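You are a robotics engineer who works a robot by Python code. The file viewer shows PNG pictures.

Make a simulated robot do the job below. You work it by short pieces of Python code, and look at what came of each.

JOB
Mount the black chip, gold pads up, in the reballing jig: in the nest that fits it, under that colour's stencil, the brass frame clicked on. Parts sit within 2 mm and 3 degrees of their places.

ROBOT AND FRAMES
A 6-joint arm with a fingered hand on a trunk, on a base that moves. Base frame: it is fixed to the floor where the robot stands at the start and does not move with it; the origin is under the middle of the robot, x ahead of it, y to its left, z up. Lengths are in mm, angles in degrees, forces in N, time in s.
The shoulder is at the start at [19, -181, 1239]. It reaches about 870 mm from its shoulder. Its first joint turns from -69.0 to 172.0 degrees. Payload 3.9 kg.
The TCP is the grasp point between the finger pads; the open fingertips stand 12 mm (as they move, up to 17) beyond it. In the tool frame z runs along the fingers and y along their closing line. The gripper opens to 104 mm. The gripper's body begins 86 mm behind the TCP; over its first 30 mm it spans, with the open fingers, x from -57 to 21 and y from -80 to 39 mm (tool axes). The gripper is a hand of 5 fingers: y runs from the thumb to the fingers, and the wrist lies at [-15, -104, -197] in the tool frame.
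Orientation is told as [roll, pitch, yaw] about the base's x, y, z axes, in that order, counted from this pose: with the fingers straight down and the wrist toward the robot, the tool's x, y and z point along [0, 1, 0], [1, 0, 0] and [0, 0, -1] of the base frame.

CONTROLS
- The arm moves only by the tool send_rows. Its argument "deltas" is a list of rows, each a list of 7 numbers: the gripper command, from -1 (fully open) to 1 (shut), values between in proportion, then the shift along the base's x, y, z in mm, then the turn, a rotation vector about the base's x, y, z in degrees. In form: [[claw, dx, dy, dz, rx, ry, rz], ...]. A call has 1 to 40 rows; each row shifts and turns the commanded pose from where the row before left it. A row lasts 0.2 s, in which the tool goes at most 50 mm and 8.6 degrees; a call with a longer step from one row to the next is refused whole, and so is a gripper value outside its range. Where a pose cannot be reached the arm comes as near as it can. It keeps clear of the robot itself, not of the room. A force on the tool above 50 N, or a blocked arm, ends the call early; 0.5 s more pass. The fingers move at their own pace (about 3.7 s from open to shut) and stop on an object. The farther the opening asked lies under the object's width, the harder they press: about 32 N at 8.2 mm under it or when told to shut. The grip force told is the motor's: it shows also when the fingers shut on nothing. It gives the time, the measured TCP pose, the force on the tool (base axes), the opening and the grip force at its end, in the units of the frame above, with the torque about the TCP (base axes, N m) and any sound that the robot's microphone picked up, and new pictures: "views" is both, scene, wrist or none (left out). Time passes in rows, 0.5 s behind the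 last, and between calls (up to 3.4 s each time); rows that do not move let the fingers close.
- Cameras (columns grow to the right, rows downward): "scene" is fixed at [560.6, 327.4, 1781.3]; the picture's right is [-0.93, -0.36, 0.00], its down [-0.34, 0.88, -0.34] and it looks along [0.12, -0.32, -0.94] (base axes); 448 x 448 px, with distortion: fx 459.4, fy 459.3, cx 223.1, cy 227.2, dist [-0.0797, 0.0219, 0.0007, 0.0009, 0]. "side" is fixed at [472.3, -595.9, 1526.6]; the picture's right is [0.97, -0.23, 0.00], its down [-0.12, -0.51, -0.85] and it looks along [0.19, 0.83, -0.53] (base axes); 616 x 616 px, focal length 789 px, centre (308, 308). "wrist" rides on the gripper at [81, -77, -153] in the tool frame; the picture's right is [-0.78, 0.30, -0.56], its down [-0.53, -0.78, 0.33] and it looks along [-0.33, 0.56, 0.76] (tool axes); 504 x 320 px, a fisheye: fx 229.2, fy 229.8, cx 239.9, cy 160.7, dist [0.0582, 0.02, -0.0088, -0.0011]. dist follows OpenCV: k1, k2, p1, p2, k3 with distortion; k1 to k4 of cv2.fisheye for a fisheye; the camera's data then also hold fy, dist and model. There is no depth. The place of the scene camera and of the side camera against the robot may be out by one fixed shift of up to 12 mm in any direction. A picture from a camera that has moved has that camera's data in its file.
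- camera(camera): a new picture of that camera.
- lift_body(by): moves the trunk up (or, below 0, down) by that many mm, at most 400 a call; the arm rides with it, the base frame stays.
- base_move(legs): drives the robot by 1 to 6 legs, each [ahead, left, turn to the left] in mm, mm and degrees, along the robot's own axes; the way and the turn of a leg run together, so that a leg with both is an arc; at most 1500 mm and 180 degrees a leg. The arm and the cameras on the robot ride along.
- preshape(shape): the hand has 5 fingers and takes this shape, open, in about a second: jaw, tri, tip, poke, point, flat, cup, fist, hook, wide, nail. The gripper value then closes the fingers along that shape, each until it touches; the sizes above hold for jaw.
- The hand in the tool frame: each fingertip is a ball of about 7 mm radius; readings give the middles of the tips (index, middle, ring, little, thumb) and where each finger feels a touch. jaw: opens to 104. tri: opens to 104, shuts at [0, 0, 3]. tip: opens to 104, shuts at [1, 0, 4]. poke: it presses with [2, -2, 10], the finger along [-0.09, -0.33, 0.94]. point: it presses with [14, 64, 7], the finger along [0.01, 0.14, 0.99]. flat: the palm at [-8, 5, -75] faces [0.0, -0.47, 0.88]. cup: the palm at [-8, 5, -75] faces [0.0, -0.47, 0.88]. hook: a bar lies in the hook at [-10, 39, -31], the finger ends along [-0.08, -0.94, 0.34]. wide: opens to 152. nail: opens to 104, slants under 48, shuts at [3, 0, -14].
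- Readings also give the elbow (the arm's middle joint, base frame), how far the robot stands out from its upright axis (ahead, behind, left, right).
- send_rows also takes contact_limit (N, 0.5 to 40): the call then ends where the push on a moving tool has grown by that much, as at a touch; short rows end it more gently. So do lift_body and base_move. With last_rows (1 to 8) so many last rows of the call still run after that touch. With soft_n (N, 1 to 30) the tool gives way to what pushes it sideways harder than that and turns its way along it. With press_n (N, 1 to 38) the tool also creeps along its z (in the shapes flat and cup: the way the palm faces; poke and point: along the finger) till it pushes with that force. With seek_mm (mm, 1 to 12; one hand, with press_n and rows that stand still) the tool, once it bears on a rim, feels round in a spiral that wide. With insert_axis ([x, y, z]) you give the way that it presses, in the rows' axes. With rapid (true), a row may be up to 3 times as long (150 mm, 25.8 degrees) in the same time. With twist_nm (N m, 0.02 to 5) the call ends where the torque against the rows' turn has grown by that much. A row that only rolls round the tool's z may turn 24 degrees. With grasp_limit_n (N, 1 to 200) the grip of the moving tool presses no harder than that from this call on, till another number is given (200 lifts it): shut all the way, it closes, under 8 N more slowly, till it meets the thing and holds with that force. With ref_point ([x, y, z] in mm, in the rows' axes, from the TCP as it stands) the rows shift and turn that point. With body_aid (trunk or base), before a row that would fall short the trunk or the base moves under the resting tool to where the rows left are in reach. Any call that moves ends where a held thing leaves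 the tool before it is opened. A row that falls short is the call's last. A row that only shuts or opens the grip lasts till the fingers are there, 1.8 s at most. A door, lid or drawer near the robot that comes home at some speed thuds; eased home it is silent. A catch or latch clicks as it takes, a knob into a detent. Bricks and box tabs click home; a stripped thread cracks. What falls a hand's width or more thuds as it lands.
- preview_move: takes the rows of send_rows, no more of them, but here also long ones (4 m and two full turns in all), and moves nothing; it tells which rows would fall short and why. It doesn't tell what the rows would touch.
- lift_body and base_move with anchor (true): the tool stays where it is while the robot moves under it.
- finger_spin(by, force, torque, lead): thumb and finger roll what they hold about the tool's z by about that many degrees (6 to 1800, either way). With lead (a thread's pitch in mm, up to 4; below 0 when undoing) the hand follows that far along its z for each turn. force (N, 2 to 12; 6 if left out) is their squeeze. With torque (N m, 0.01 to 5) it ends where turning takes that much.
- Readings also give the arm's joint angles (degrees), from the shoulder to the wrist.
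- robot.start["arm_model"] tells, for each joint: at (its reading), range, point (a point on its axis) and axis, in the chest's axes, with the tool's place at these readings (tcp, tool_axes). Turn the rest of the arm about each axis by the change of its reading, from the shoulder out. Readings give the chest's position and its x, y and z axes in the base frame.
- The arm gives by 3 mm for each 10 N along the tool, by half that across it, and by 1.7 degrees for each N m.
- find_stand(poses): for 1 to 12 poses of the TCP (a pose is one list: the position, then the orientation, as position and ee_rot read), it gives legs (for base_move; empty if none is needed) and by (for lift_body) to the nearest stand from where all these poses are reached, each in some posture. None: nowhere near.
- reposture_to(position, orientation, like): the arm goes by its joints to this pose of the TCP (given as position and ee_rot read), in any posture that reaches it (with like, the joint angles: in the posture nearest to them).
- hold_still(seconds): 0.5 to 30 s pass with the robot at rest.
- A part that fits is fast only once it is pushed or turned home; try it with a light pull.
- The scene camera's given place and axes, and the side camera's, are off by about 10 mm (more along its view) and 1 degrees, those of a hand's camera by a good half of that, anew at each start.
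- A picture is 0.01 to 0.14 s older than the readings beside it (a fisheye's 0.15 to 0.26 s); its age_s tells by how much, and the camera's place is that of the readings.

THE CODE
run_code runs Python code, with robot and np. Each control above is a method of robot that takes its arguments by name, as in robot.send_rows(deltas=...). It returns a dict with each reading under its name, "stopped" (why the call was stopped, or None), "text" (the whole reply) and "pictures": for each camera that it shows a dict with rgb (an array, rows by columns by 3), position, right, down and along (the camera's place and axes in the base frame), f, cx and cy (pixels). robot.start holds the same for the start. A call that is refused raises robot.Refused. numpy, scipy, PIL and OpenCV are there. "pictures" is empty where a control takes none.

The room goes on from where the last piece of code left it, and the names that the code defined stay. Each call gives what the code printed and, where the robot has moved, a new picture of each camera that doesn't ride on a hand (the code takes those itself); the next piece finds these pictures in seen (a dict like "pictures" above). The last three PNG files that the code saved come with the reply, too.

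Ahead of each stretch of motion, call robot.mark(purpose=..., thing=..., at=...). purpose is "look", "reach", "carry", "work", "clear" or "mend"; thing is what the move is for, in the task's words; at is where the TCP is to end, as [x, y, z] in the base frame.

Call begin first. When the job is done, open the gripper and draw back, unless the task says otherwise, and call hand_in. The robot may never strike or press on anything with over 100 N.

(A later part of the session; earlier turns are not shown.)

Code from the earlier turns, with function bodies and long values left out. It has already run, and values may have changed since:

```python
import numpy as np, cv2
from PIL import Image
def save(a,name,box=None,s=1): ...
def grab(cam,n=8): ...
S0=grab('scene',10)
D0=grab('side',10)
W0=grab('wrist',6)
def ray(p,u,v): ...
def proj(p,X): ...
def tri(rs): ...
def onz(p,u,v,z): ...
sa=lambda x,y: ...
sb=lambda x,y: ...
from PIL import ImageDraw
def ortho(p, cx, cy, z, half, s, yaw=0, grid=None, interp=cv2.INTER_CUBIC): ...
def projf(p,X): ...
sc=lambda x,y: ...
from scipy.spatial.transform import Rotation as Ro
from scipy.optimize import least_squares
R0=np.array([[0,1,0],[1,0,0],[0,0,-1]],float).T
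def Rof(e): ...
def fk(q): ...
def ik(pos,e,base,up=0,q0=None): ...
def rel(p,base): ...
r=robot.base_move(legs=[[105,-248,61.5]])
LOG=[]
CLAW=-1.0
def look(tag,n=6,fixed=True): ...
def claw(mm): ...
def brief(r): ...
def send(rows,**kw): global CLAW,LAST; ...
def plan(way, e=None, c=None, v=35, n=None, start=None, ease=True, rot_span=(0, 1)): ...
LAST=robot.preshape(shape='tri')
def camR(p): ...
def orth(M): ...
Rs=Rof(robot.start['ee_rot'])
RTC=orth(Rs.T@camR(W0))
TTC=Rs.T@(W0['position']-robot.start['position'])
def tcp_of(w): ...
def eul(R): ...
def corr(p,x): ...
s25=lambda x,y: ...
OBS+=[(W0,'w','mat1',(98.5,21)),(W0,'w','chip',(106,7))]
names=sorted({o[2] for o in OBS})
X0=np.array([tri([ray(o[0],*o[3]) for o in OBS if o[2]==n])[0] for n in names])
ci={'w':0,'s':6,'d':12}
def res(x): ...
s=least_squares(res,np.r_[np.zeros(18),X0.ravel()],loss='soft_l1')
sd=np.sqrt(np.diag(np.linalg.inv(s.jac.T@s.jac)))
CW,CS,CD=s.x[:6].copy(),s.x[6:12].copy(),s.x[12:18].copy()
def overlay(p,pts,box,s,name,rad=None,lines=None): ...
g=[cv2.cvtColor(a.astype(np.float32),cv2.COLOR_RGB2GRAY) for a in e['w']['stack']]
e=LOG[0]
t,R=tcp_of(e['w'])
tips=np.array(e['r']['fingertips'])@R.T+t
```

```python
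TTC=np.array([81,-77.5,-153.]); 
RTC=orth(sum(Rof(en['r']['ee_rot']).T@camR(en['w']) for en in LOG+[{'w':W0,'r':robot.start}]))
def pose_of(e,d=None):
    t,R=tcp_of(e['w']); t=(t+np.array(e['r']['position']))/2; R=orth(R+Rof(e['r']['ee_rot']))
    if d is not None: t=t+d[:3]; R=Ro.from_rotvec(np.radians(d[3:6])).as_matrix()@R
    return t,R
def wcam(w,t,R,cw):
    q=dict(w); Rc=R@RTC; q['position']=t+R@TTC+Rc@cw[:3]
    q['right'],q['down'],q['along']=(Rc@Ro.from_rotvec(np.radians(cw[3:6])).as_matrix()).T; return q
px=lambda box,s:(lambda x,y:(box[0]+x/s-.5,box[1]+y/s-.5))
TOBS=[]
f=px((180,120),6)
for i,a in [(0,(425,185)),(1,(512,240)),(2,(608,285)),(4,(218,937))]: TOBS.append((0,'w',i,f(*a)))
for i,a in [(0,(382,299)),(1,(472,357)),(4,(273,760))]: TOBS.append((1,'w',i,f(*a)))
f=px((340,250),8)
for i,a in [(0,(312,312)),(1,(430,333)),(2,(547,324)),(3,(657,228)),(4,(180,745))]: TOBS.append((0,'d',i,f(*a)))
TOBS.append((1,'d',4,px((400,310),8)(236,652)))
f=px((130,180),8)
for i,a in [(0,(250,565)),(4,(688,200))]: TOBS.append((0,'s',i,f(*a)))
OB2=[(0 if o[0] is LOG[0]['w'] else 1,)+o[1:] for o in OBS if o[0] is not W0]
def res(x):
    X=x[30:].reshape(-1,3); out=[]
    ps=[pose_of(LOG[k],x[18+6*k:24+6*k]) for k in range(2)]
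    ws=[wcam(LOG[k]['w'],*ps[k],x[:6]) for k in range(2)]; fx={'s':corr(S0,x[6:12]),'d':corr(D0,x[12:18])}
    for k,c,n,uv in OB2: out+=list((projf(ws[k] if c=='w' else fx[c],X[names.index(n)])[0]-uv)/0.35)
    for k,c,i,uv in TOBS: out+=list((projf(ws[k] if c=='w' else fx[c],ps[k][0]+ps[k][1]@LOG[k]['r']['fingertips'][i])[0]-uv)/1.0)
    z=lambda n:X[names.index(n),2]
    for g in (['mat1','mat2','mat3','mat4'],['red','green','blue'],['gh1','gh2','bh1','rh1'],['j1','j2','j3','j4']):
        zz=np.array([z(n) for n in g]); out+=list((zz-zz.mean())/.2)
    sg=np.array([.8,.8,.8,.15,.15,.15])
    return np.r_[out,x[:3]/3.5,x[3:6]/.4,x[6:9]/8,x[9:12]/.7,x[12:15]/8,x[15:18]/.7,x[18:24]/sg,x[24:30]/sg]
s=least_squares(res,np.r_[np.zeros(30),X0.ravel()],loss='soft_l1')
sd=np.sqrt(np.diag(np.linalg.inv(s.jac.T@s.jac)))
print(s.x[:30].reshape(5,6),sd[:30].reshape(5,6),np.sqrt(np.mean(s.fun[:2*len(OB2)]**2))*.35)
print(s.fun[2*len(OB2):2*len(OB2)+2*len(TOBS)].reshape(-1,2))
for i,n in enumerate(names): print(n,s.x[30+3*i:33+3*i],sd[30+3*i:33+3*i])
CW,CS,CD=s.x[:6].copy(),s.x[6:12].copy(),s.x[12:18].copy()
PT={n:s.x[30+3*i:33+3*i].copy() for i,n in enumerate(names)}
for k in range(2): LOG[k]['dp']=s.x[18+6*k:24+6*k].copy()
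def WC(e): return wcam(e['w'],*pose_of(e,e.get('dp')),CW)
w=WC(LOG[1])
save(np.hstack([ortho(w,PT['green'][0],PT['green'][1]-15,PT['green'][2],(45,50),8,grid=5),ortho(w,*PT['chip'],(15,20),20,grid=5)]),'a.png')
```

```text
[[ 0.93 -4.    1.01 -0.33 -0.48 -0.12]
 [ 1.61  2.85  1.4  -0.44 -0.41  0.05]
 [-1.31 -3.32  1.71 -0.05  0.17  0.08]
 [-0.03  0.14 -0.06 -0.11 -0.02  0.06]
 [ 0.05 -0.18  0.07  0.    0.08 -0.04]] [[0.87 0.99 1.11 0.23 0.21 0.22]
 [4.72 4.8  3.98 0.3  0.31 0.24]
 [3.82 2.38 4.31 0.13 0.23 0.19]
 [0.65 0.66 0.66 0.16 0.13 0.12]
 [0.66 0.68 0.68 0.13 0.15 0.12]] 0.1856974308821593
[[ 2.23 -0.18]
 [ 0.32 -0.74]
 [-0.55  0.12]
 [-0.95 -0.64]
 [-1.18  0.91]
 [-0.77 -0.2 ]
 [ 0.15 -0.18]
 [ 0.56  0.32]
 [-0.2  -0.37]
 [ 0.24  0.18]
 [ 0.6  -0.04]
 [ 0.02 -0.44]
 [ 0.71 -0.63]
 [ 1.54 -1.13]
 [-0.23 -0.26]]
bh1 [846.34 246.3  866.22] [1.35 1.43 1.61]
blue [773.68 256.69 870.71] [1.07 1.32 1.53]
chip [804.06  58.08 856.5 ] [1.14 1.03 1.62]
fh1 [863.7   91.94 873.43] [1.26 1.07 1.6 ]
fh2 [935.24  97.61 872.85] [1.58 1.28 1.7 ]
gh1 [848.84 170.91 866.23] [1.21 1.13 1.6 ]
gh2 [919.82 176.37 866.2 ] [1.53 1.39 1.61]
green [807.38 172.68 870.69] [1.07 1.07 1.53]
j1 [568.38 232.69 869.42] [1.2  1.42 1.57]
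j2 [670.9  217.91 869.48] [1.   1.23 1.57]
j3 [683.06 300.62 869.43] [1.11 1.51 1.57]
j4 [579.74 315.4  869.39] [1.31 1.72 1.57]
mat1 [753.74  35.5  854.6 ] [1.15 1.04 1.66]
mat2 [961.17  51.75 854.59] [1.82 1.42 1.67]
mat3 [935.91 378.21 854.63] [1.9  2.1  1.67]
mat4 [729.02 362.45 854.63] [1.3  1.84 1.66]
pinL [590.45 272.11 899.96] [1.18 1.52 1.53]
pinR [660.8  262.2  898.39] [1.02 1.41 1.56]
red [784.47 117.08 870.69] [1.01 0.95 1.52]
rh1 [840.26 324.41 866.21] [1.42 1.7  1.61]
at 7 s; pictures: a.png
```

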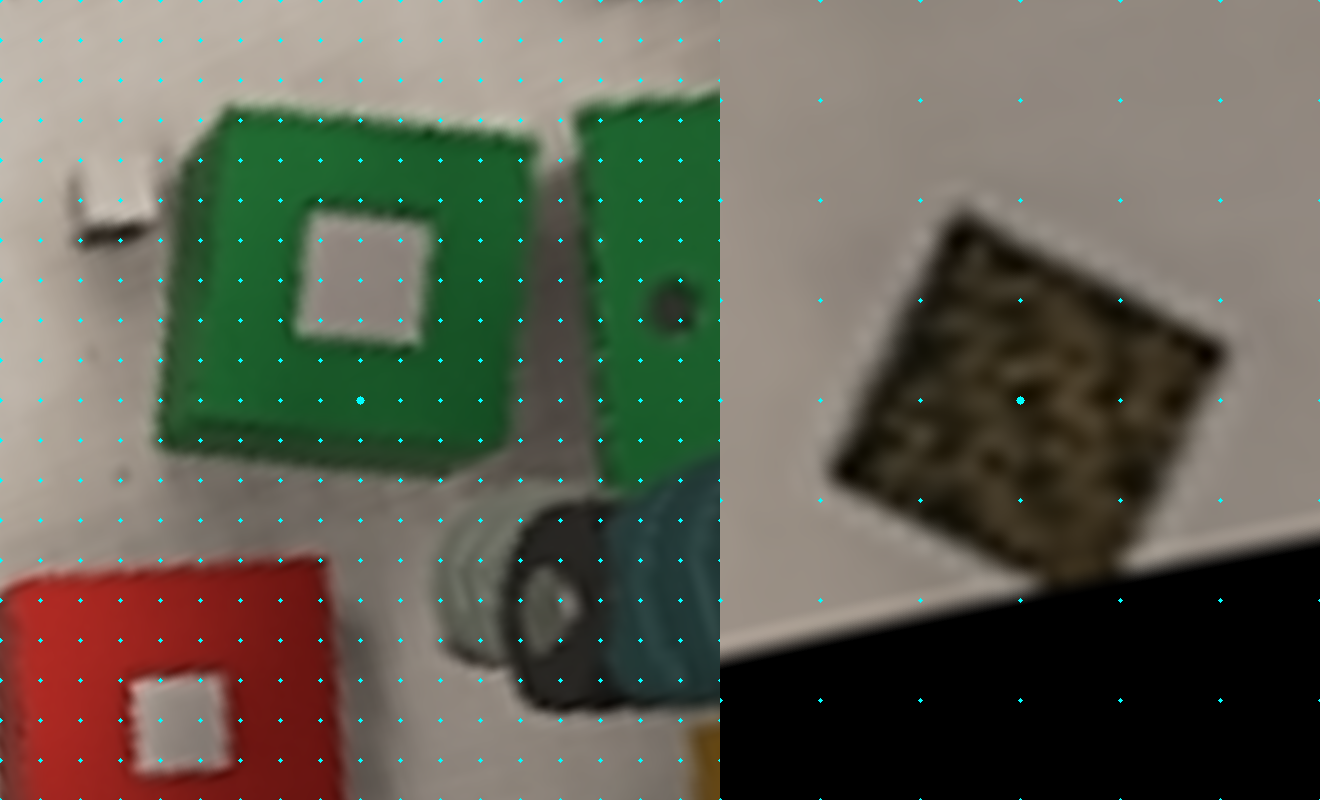

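```python
from scipy.ndimage import map_coordinates
JC=np.mean([PT[n] for n in('j1','j2','j3','j4')],0); d=PT['j2']-PT['j1']+PT['j3']-PT['j4']; JY=np.degrees(np.arctan2(d[1],d[0])); print(JC,JY)
views=[corr(S0,CS),corr(D0,CD),WC(LOG[0]),WC(LOG[1])]
ims=[ortho(v,JC[0],JC[1],875,(55,45),7,yaw=JY,grid=5) for v in views]
save(np.vstack([np.hstack(ims[:2]),np.hstack(ims[2:])]),'a.png')
save(LOG[1]['w']['rgb']*1.4,'b.png',(45,20,170,130),9)
```

```text
[625.52 266.66 869.43] -8.174198726442686
at 7 s; pictures: a.png, b.png
```

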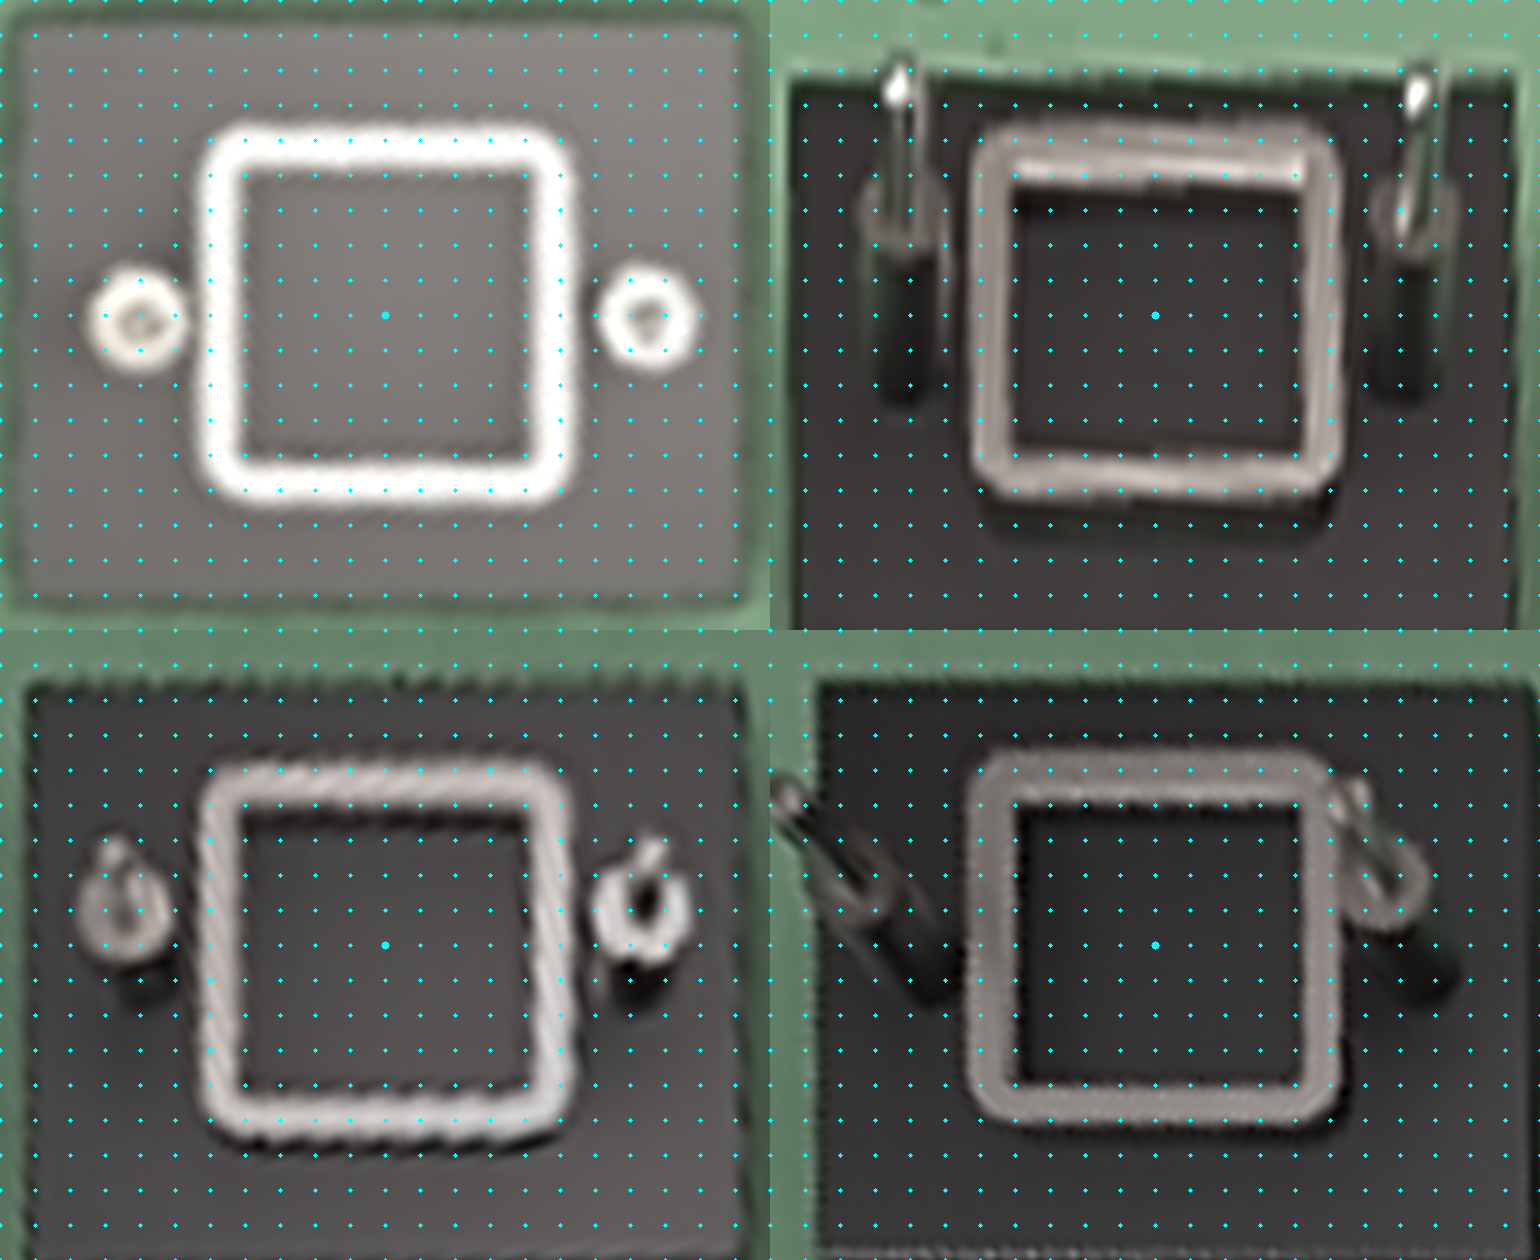

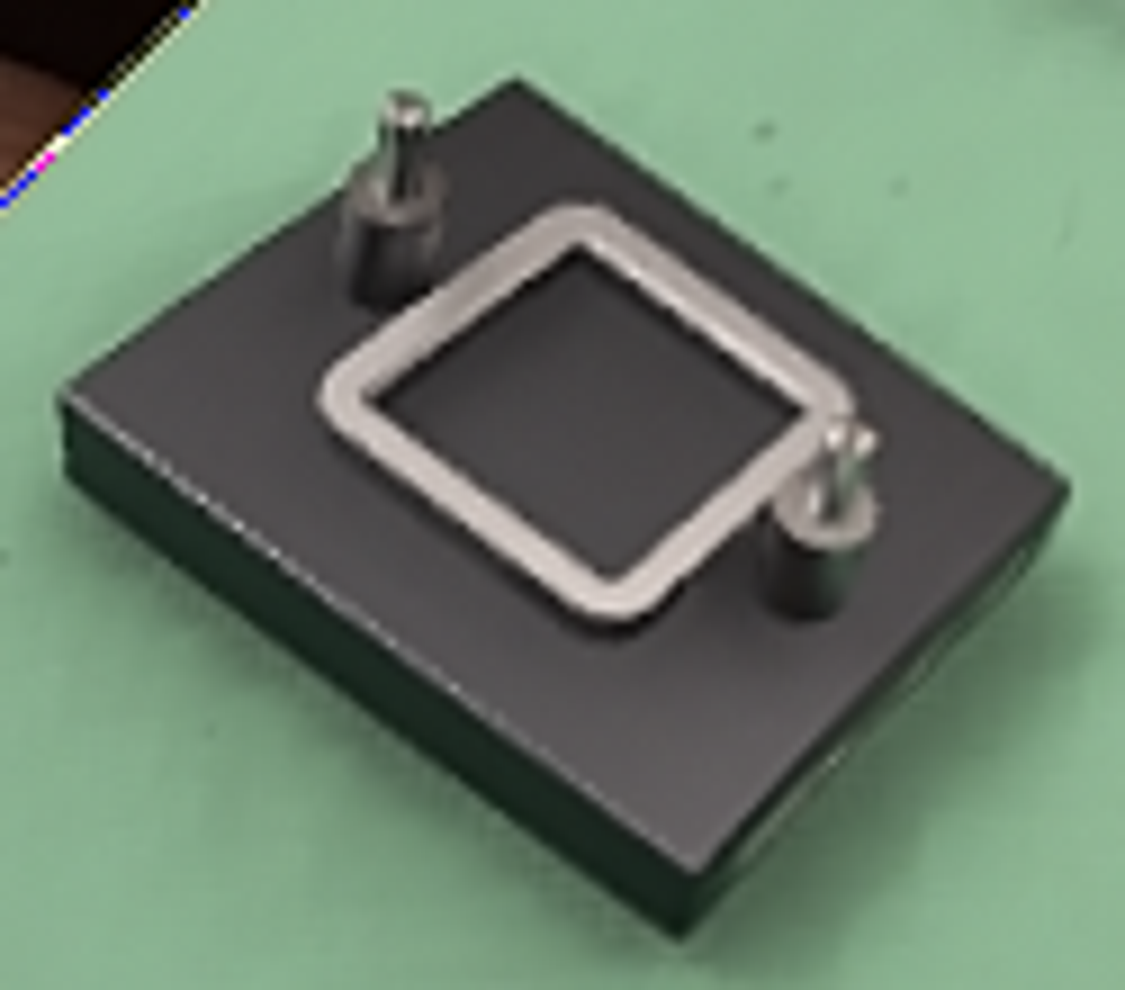

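```python
robot.mark(purpose='reach',thing='green nest',at=[811.8,174.8,872])
send(plan([811.8,174.8,887],[0,0,84],claw(46),v=30)+[[claw(46),0,0,0,0,0,0]])
e=look('over nest'); 
def tipsof(e):
    t,R=pose_of(e,e.get('dp')); return np.array(e['r']['fingertips'])@R.T+t
print(pose_of(e)[0],eul(pose_of(e)[1]),tipsof(e))
w=WC(e)
overlay(w,tipsof(e)[[0,1,4]],(170,120,320,290),6,'a.png',7)
save(np.hstack([ortho(w,PT['green'][0],PT['green'][1]-15,PT['green'][2],(45,50),8,grid=5),ortho(w,*PT['chip'],(15,20),20,grid=5)]),'b.png')
save(e['w']['rgb'],'c.png',None,2.5)
```

```text
{'stopped': None, 'time_s': 7.5, 'position': [813.0, 175.9, 886.6], 'ee_rot': [-0.1, 0.2, 83.8], 'wrist_force': [0.1, 0.2, 0.2], 'moment': [0.03, -0.02, -0.01], 'opening': 45.0, 'finger_force': 0.1, 'shape': 'tri', 'fingertips': [[8.5, 30.0, 3.4], [-9.4, 30.0, 3.7], [-24.8, -7.1, -55.5], [-37.5, -8.8, -60.8], [0.1, -29.7, 3.1]], 'joint angles': [34.6, 25.6, 0.0, 80.7, 39.5, -80.7, -25.2], "joints allow a turn about the tool's z of": [140.0, -50.0], 'trunk travel left (down, up)': [-344.0, 113.0]}
[811.81 176.45 886.67] [-0.    0.19 83.75] [[806.63 207.19 883.17]
 [824.42 205.24 882.87]
 [835.71 166.88 942.19]
 [848.15 163.82 947.5 ]
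 [808.48 146.93 883.66]]
at 8 s; pictures: scene, side, a.png, b.png, c.png
```

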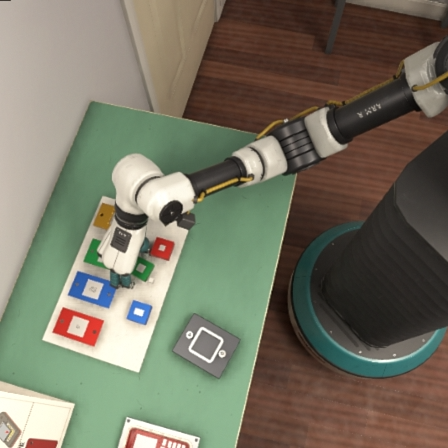

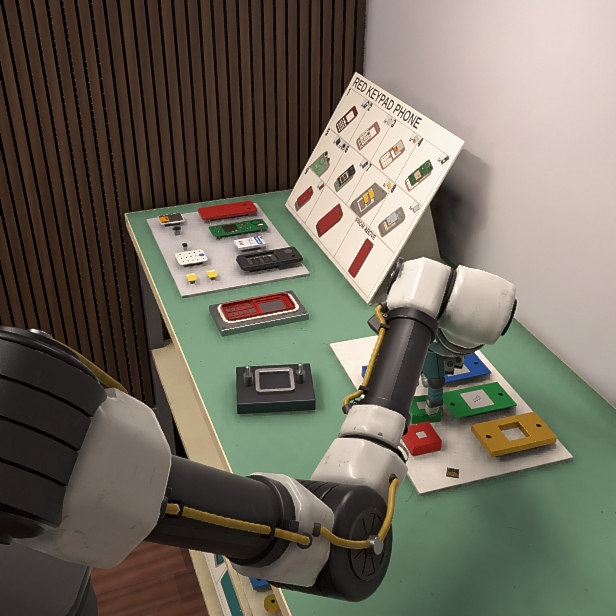

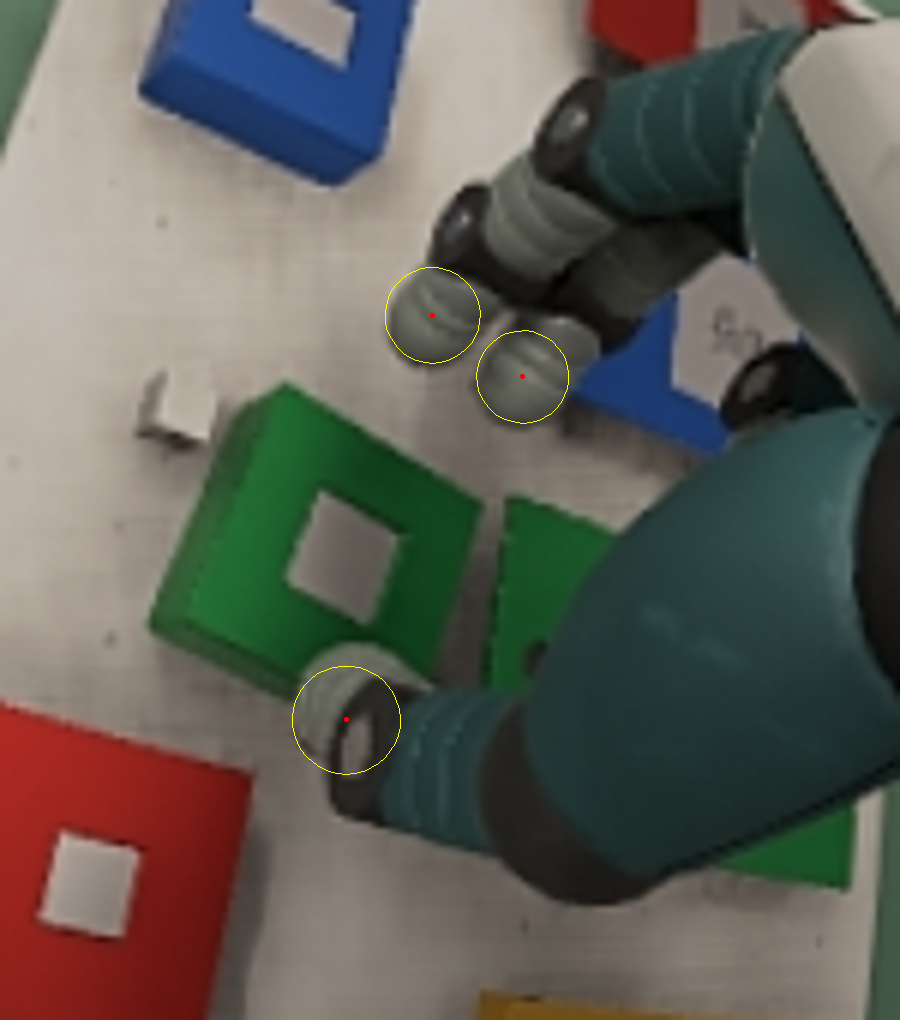

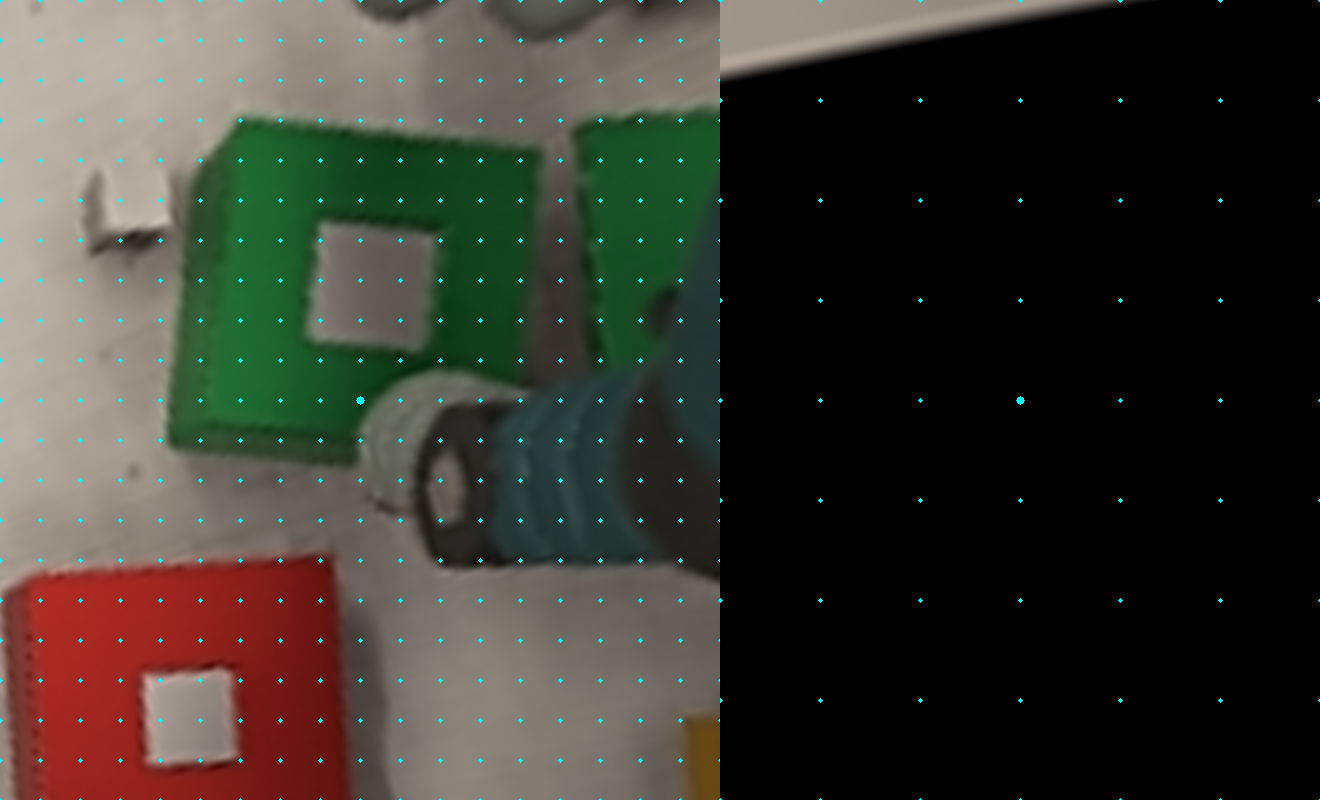

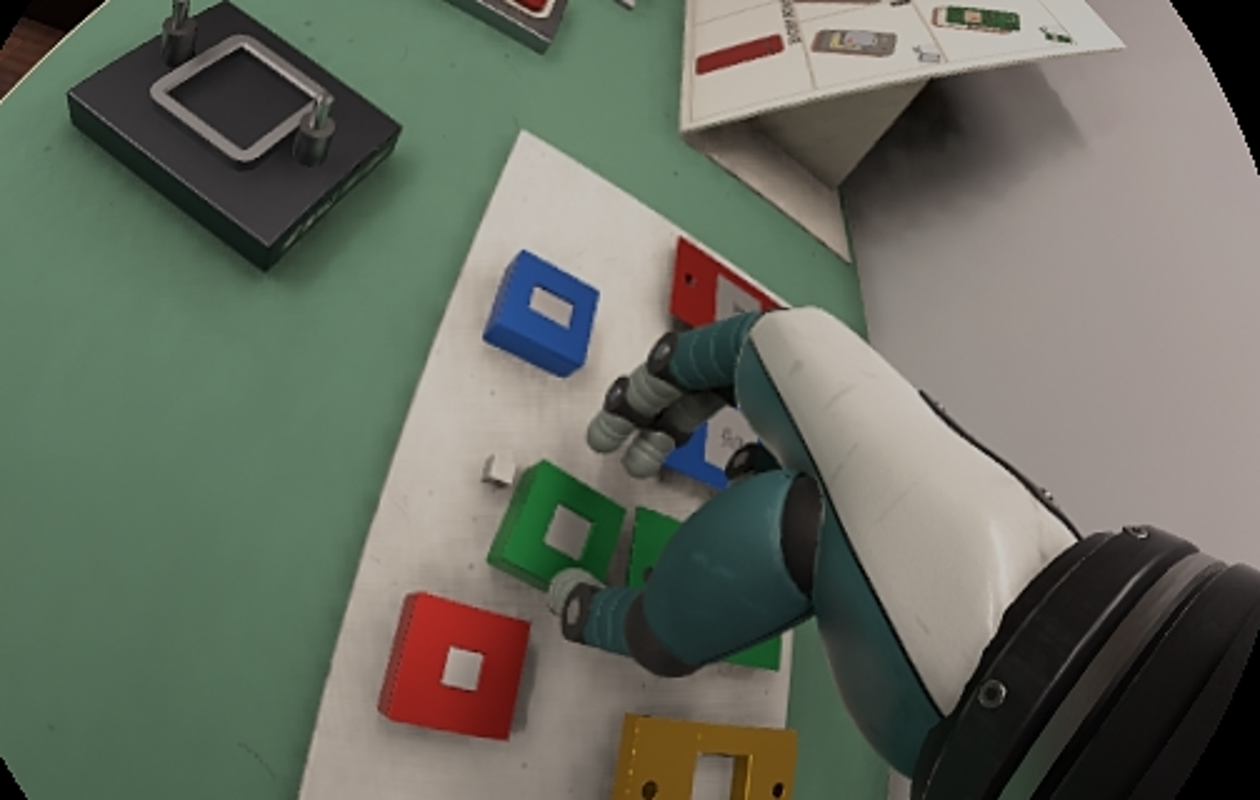

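```python
for n,a in dict(mat4=(523,129),red=(463,668),green=(568,531),blue=(551,307),rh1=(688,279),fh1=(650,790),fh2=(778,790),j1=(67,96),j2=(268,247),j3=(402,127),j4=(227,1)).items(): OB2.append((2,'w',n,s25(*a)))
f=px((170,120),6)
for i,a in [(0,(433,318)),(1,(521,378)),(4,(350,708))]: TOBS.append((2,'w',i,f(*a)))
ZOBS=[]
def BA(show=True):
    global CW,CS,CD,PT
    ks=sorted({o[0] for o in OB2 if o[1]=='w'}); K=len(ks); o=18+6*K
    def res(x):
        X=x[o:].reshape(-1,3); out=[]
        ps={k:pose_of(LOG[k],x[18+6*j:24+6*j]) for j,k in enumerate(ks)}
        ws={k:wcam(LOG[k]['w'],*ps[k],x[:6]) for k in ks}; fx={'s':corr(S0,x[6:12]),'d':corr(D0,x[12:18])}
        for k,c,n,uv in OB2: out+=list((projf(ws[k] if c=='w' else fx[c],X[names.index(n)])[0]-uv)/0.3)
        for k,c,i,uv in TOBS: out+=list((projf(ws[k] if c=='w' else fx[c],ps[k][0]+ps[k][1]@LOG[k]['r']['fingertips'][i])[0]-uv)/1.0)
        z=lambda n:X[names.index(n),2]
        for g in (['mat1','mat2','mat3','mat4'],['red','green','blue'],['gh1','gh2','bh1','rh1'],['j1','j2','j3','j4'],['fh1','fh2']):
            zz=np.array([z(n) for n in g]); out+=list((zz-zz.mean())/.2)
        for n,zv,sg in ZOBS: out.append((z(n)-zv)/sg)
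        sg=np.tile([.8,.8,.8,.15,.15,.15],K)
        return np.r_[out,x[:3]/3.5,x[3:6]/.4,x[6:9]/8,x[9:12]/.7,x[12:15]/8,x[15:18]/.7,x[18:o]/sg]
    s=least_squares(res,np.r_[CW,CS,CD,np.zeros(6*K),np.array([PT[n] for n in names]).ravel()],loss='soft_l1')
    sd=np.sqrt(np.diag(np.linalg.inv(s.jac.T@s.jac)))
    CW,CS,CD=s.x[:6].copy(),s.x[6:12].copy(),s.x[12:18].copy()
    PT={n:s.x[o+3*i:o+3+3*i].copy() for i,n in enumerate(names)}
    for j,k in enumerate(ks): LOG[k]['dp']=s.x[18+6*j:24+6*j].copy()
    print(s.x[:o].reshape(-1,6),sd[:6],np.sqrt(np.mean(s.fun[:2*len(OB2)]**2))*.3)
    if show:
        for i,n in enumerate(names): print(n,PT[n],sd[o+3*i:o+3+3*i])
BA()
t,R=pose_of(LOG[2],LOG[2]['dp']); print(t,eul(R),'nest in tool',R.T@(PT['green']-t))
w=WC(LOG[2]); save(ortho(w,PT['green'][0],PT['green'][1],PT['green'][2]+.5,(40,45),10,yaw=-6,grid=5),'a.png')
```

```text
[[ 1.15 -4.26 -0.1  -0.36 -0.55 -0.12]
 [ 0.3   4.07 -3.38 -0.38 -0.32  0.13]
 [-2.29 -2.94 -3.01 -0.04  0.21  0.08]
 [ 0.29  0.21 -0.27 -0.07 -0.08  0.  ]
 [ 0.74  0.15 -0.85  0.02 -0.02 -0.15]
 [-2.94 -0.45  3.69 -0.06  0.26  0.23]] [0.78 0.86 1.18 0.2  0.2  0.21] 0.222763695835067
bh1 [847.57 247.09 864.68] [1.46 1.27 1.77]
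blue [774.55 257.56 869.  ] [1.19 1.19 1.7 ]
chip [804.76  57.68 855.  ] [1.22 0.95 1.77]
fh1 [864.88  91.62 872.07] [1.34 0.93 1.72]
fh2 [936.38  96.92 872.  ] [1.65 1.11 1.73]
gh1 [849.99 171.21 864.7 ] [1.32 0.98 1.76]
gh2 [921.35 176.68 864.66] [1.64 1.21 1.77]
green [808.31 173.3  869.  ] [1.17 0.93 1.7 ]
j1 [567.86 233.64 867.58] [1.31 1.4  1.75]
j2 [670.96 218.71 867.7 ] [1.08 1.13 1.75]
j3 [683.41 302.2  867.64] [1.21 1.44 1.74]
j4 [579.53 317.36 867.56] [1.41 1.69 1.75]
mat1 [754.11  35.03 853.11] [1.21 1.   1.8 ]
mat2 [962.76  51.19 853.12] [1.9  1.31 1.81]
mat3 [937.67 379.63 853.17] [2.03 1.93 1.82]
mat4 [729.72 364.23 853.17] [1.4  1.75 1.81]
pinL [590.12 273.52 898.39] [1.28 1.49 1.67]
pinR [660.9  263.44 896.85] [1.13 1.35 1.7 ]
red [785.23 117.31 868.99] [1.11 0.84 1.69]
rh1 [841.19 325.58 864.66] [1.52 1.55 1.77]
[808.87 176.01 890.36] [ 0.25  0.27 83.98] nest in tool [ 0.19 -2.65 21.38]
at 8 s; pictures: a.png
```

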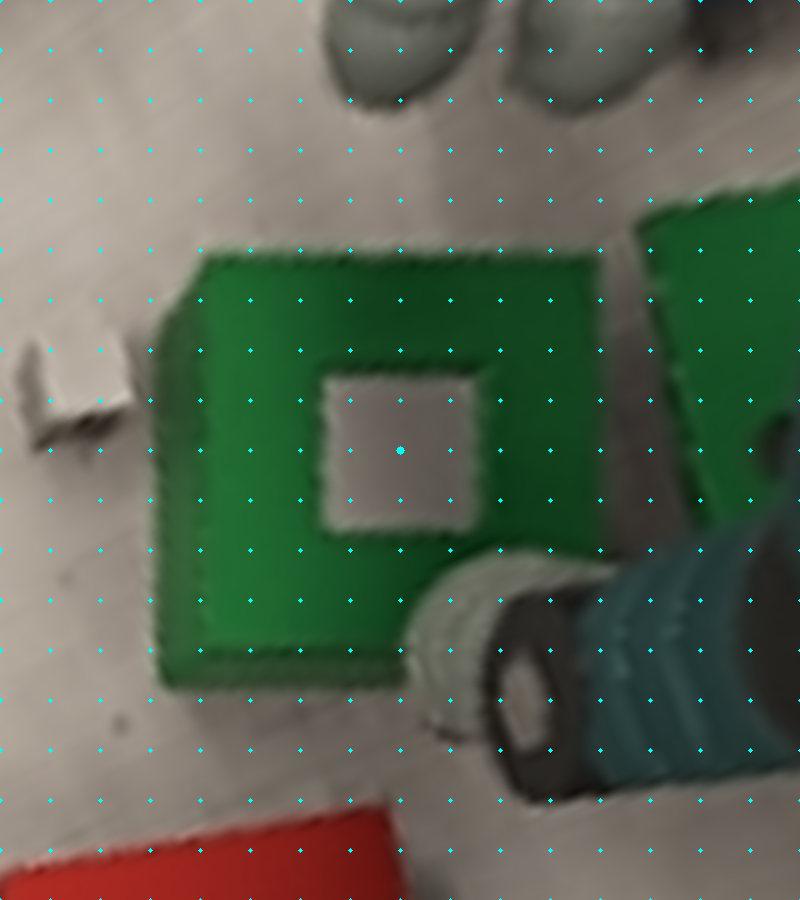

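```python
w2=grab('wrist',4)
print(w2['position'],LOG[2]['w']['position'],w2['age_s'],tcp_of(w2)[0],eul(tcp_of(w2)[1]),tcp_of(LOG[2]['w'])[0],eul(tcp_of(LOG[2]['w'])[1]))
def gray(a): return cv2.cvtColor(np.asarray(a,np.float32),cv2.COLOR_RGB2GRAY)
def flow(a,b,pts):
    A=gray(a);B=gray(b);B=B*A.mean()/B.mean()
    q,st,_=cv2.calcOpticalFlowPyrLK(A.clip(0,255).astype(np.uint8),B.clip(0,255).astype(np.uint8),np.array(pts,np.float32),None,winSize=(21,21),maxLevel=1); return q-np.array(pts)
pts=[o[3] for o in OB2 if o[0]==2 and o[1]=='w'][:5]
for a in LOG[2]['w']['stack']: print(flow(a,w2['rgb'],pts).ravel())
```

```text
[ 721.9  109.3 1040.1] [ 721.9  109.3 1040.1] 0.227 [810.62 177.01 886.74] [ 0.09  0.17 83.7 ] [810.62 177.01 886.74] [ 0.09  0.17 83.7 ]
[ 0.01  0.02  0.    0.   -0.   -0.01 -0.    0.    0.    0.01]
[-0.    0.    0.   -0.01  0.01  0.   -0.   -0.    0.    0.  ]
[-0.    0.    0.   -0.   -0.   -0.    0.    0.    0.    0.01]
[ 0.    0.    0.    0.    0.01 -0.   -0.   -0.    0.01  0.  ]
[ 0.    0.    0.    0.    0.    0.   -0.   -0.   -0.01 -0.  ]
[ 0.    0.   -0.   -0.01  0.01 -0.01 -0.01 -0.    0.01  0.  ]
at 8 s; pictures: none, as the robot has not moved
```

```python
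LAST=robot.hold_still(seconds=0.5); brief(LAST)
w2=grab('wrist',4)
print(w2['age_s'],tcp_of(w2)[0],eul(tcp_of(w2)[1]))
print(flow(LOG[2]['w']['rgb'],w2['rgb'],pts).ravel())
```

```text
{'stopped': None, 'time_s': 8.0, 'position': [812.6, 176.1, 886.2], 'ee_rot': [-0.1, 0.1, 83.8], 'wrist_force': [0.0, 0.2, -0.8], 'mean force': [-0.05, 0.37, 0.12], 'moment': [-0.02, 0.04, 0.01], 'opening': 45.0, 'finger_force': 0.1, 'shape': 'tri', 'fingertips': [[8.5, 30.0, 3.4], [-9.4, 30.0, 3.7], [-24.8, -7.1, -55.5], [-37.5, -8.8, -60.8], [-0.2, -30.7, 3.5]], 'joint angles': [34.5, 25.5, 0.0, 80.7, 39.4, -80.6, -25.2], 'trunk travel left (down, up)': [-344.0, 113.0]}
0.238 [810.28 177.15 886.45] [ 0.04  0.15 83.69]
[-1.17 -2.91 -0.12  0.94  0.19 -0.74 -0.58 -2.43 -0.35 -2.38]
at 8 s; pictures: scene, side
```

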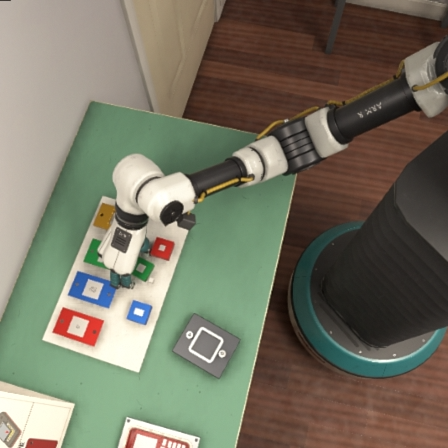

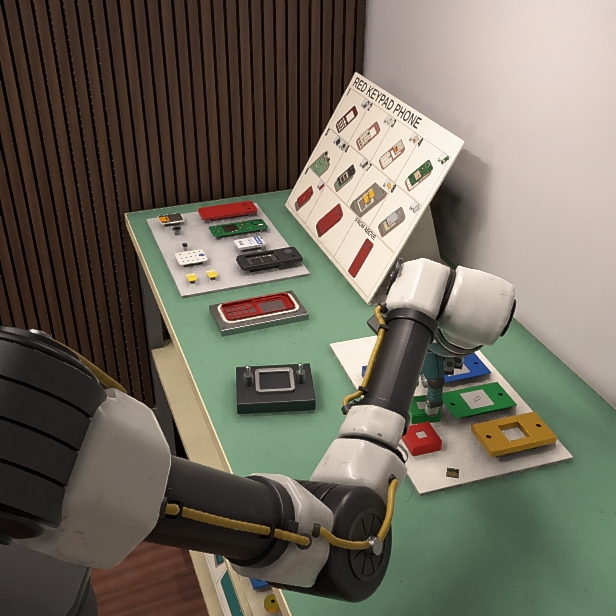

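```python
def look(tag,n=4,fixed=True,wait=True):
    global LAST
    if wait: LAST=robot.hold_still(seconds=0.5)
    e={'tag':tag,'w':grab('wrist',n),'r':{k:v for k,v in LAST.items() if k!='pictures'}}
    if fixed: e['s']=grab('scene',2); e['d']=grab('side',2)
    LOG.append(e); t,R=pose_of(e); print('LOG',len(LOG)-1,tag,t,eul(R),LAST['position'],LAST['ee_rot'],LAST.get('mean force'),LAST['opening'],LAST['finger_force'],LAST['fingertips']); return e
e=look('over nest 2',wait=False)
old=[o for o in OB2 if o[0]==2 and o[1]=='w' and o[2] not in('j4','fh1','fh2')]
fl=flow(LOG[2]['w']['rgb'],e['w']['rgb'],[o[3] for o in old]); print(fl)
OB2=[o for o in OB2 if not(o[0]==2 and o[1]=='w')]+[(3,'w',o[2],np.array(o[3])+d) for o,d in zip(old,fl)]
TOBS=[(3,)+o[1:] if o[0]==2 else o for o in TOBS if not(o[0]==2 and o[2]==4)]
BA()
t,R=pose_of(e,e['dp']); print(t,eul(R),'nest in tool',R.T@(PT['green']-t))
w=WC(e); save(ortho(w,PT['green'][0],PT['green'][1],PT['green'][2]+.5,(40,45),10,yaw=-6,grid=5),'a.png')
overlay(w,tipsof(e)[[0,1,4]],(170,120,320,290),6,'b.png',7)
```

```text
LOG 3 over nest 2 [811.44 176.63 886.32] [-0.03  0.12 83.75] [812.6, 176.1, 886.2] [-0.1, 0.1, 83.8] [-0.05, 0.37, 0.12] 45.0 0.1 [[8.5, 30.0, 3.4], [-9.4, 30.0, 3.7], [-24.8, -7.1, -55.5], [-37.5, -8.8, -60.8], [-0.2, -30.7, 3.5]]
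[[-1.17 -2.9 ]
 [-0.12  0.94]
 [ 0.19 -0.74]
 [-0.57 -2.43]
 [-0.35 -2.38]
 [-4.49 -3.46]
 [-2.84 -2.68]
 [-1.8  -3.37]]
[[ 1.07 -4.57  0.41 -0.43 -0.51 -0.1 ]
 [ 1.22  3.67 -1.51 -0.39 -0.39  0.03]
 [-1.23 -3.15 -1.32 -0.05  0.15  0.04]
 [ 0.22  0.23 -0.19 -0.07 -0.06  0.14]
 [ 0.55  0.1  -0.55  0.03  0.02  0.02]
 [-1.01 -0.39  0.93 -0.07  0.09 -0.15]] [0.75 0.87 1.09 0.2  0.19 0.21] 0.20102670803570327
bh1 [847.18 247.05 865.14] [1.29 1.22 1.5 ]
blue [774.25 257.35 869.55] [1.03 1.11 1.43]
chip [804.73  58.   855.49] [1.1  0.9  1.51]
fh1 [864.68  92.06 872.36] [1.2  0.92 1.48]
fh2 [936.24  97.63 872.31] [1.47 1.11 1.49]
gh1 [849.69 171.36 865.15] [1.15 0.96 1.5 ]
gh2 [920.94 176.93 865.11] [1.43 1.19 1.5 ]
green [808.07 173.29 869.55] [1.01 0.87 1.43]
j1 [568.05 233.14 868.21] [1.16 1.31 1.48]
j2 [670.98 218.47 868.32] [0.95 1.06 1.48]
j3 [683.27 301.74 868.27] [1.07 1.32 1.48]
j4 [579.45 316.38 868.19] [1.26 1.56 1.48]
mat1 [754.24  35.31 853.6 ] [1.12 0.93 1.53]
mat2 [962.48  51.78 853.6 ] [1.7  1.27 1.54]
mat3 [936.91 379.44 853.65] [1.79 1.81 1.55]
mat4 [729.39 363.72 853.66] [1.25 1.61 1.54]
pinL [590.21 272.94 898.89] [1.14 1.38 1.44]
pinR [660.83 263.   897.36] [1.   1.25 1.47]
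red [785.14 117.35 869.54] [0.97 0.79 1.42]
rh1 [840.68 325.31 865.11] [1.34 1.45 1.5 ]
[810.43 176.24 887.26] [ 0.05  0.2  83.6 ] nest in tool [ 2.01 -3.13 17.72]
at 8 s; pictures: a.png, b.png
```

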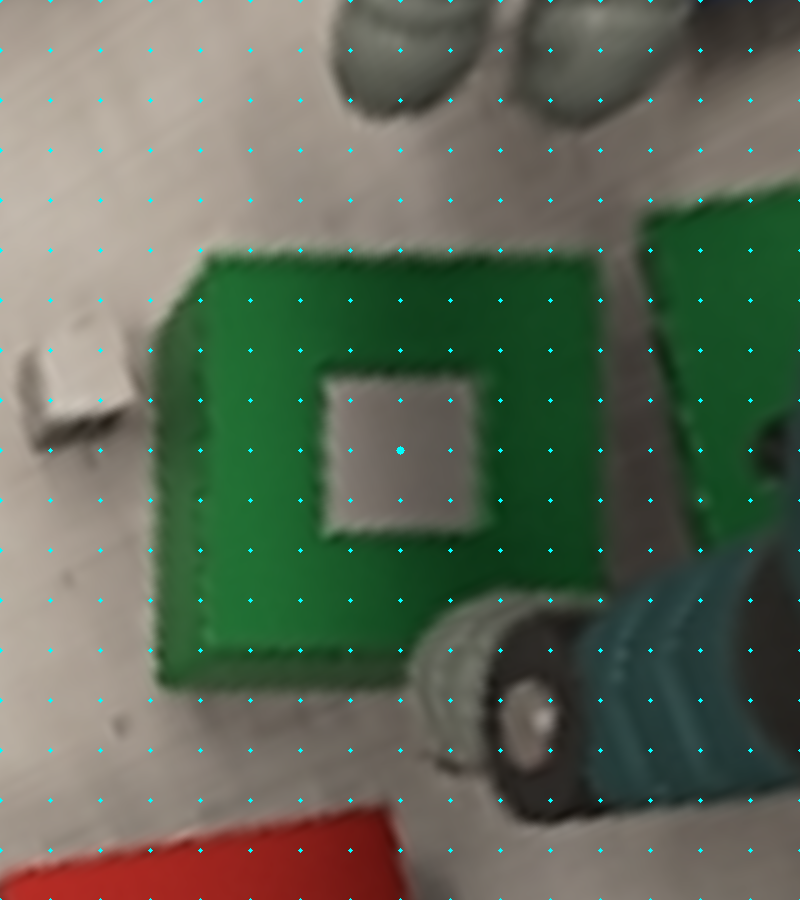

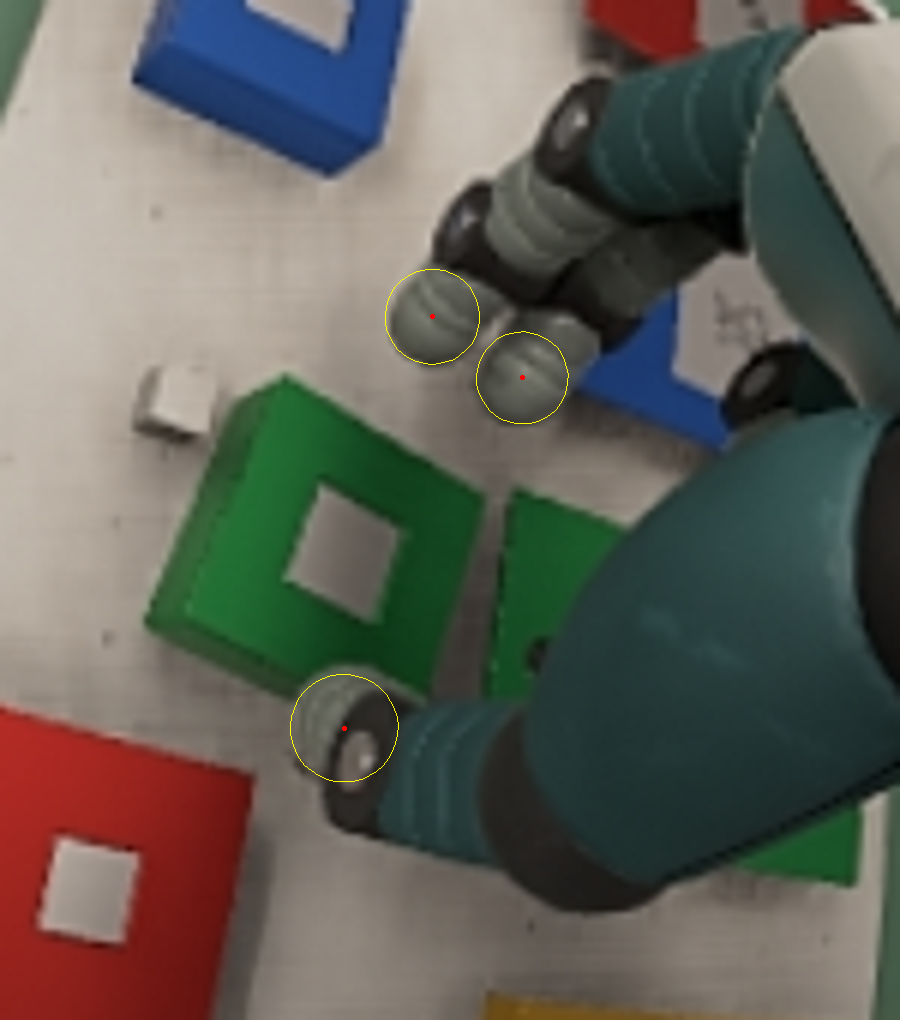

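```python
robot.mark(purpose='reach',thing='green nest',at=[812,175,870])
c=CLAW
r=send([[c,0.8,-1.3,-5,0,0,0],[c,0,0,-6,0,0,0],[c,0,0,-5.8,0,0,0]],contact_limit=4)
if not r['stopped']:
    send([[claw(28),0,0,0,0,0,0]]*2,grasp_limit_n=8)
e=look('nest gripped'); w=WC(e)
overlay(w,tipsof(e)[[0,1,4]],(170,120,320,290),6,'b.png',7)
```

```text
{'stopped': None, 'time_s': 9.1, 'position': [812.2, 175.0, 868.1], 'ee_rot': [-0.1, 0.2, 83.8], 'wrist_force': [0.5, -0.2, 0.4], 'moment': [0.02, 0.01, -0.01], 'opening': 45.2, 'finger_force': 0.0, 'shape': 'tri', 'fingertips': [[8.5, 30.0, 3.4], [-9.4, 30.0, 3.7], [-24.8, -7.1, -55.5], [-37.5, -8.8, -60.8], [-0.2, -30.7, 3.5]], 'joint angles': [33.5, 25.3, 0.0, 79.1, 39.4, -78.4, -26.5], "joints allow a turn about the tool's z of": [140.0, -50.0], 'trunk travel left (down, up)': [-344.0, 113.0]}
{'stopped': None, 'time_s': 10.6, 'position': [812.5, 175.3, 867.7], 'ee_rot': [-0.1, 0.2, 83.8], 'wrist_force': [0.8, 0.9, 1.1], 'mean force': [0.06, 0.03, 0.31], 'moment': [-0.01, 0.04, 0.0], 'opening': 35.9, 'finger_force': 8.3, 'shape': 'tri', 'fingertips': [[8.4, 24.4, 4.1], [-9.6, 23.8, 3.9], [-24.7, -7.5, -62.2], [-36.0, -8.4, -67.8], [0.6, -26.3, 3.0]], 'touch': [[9.4, 18.7, 3.8], [-9.0, 18.6, 4.6], None, None, [0.4, -21.2, 2.5]], 'joint angles': [33.5, 25.2, 0.0, 78.9, 39.4, -78.3, -26.6], "joints allow a turn about the tool's z of": [140.0, -50.0], 'trunk travel left (down, up)': [-344.0, 113.0]}
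LOG 4 nest gripped [812.38 175.35 867.98] [-0.04  0.18 83.74] [812.5, 175.3, 867.7] [-0.1, 0.2, 83.8] [-0.18, -0.09, 1.02] 35.9 7.8 [[8.4, 24.4, 4.1], [-9.6, 23.8, 3.9], [-24.7, -6.5, -63.6], [-36.2, -7.0, -70.1], [0.6, -26.3, 3.0]]
at 11 s; pictures: scene, side, b.png
```

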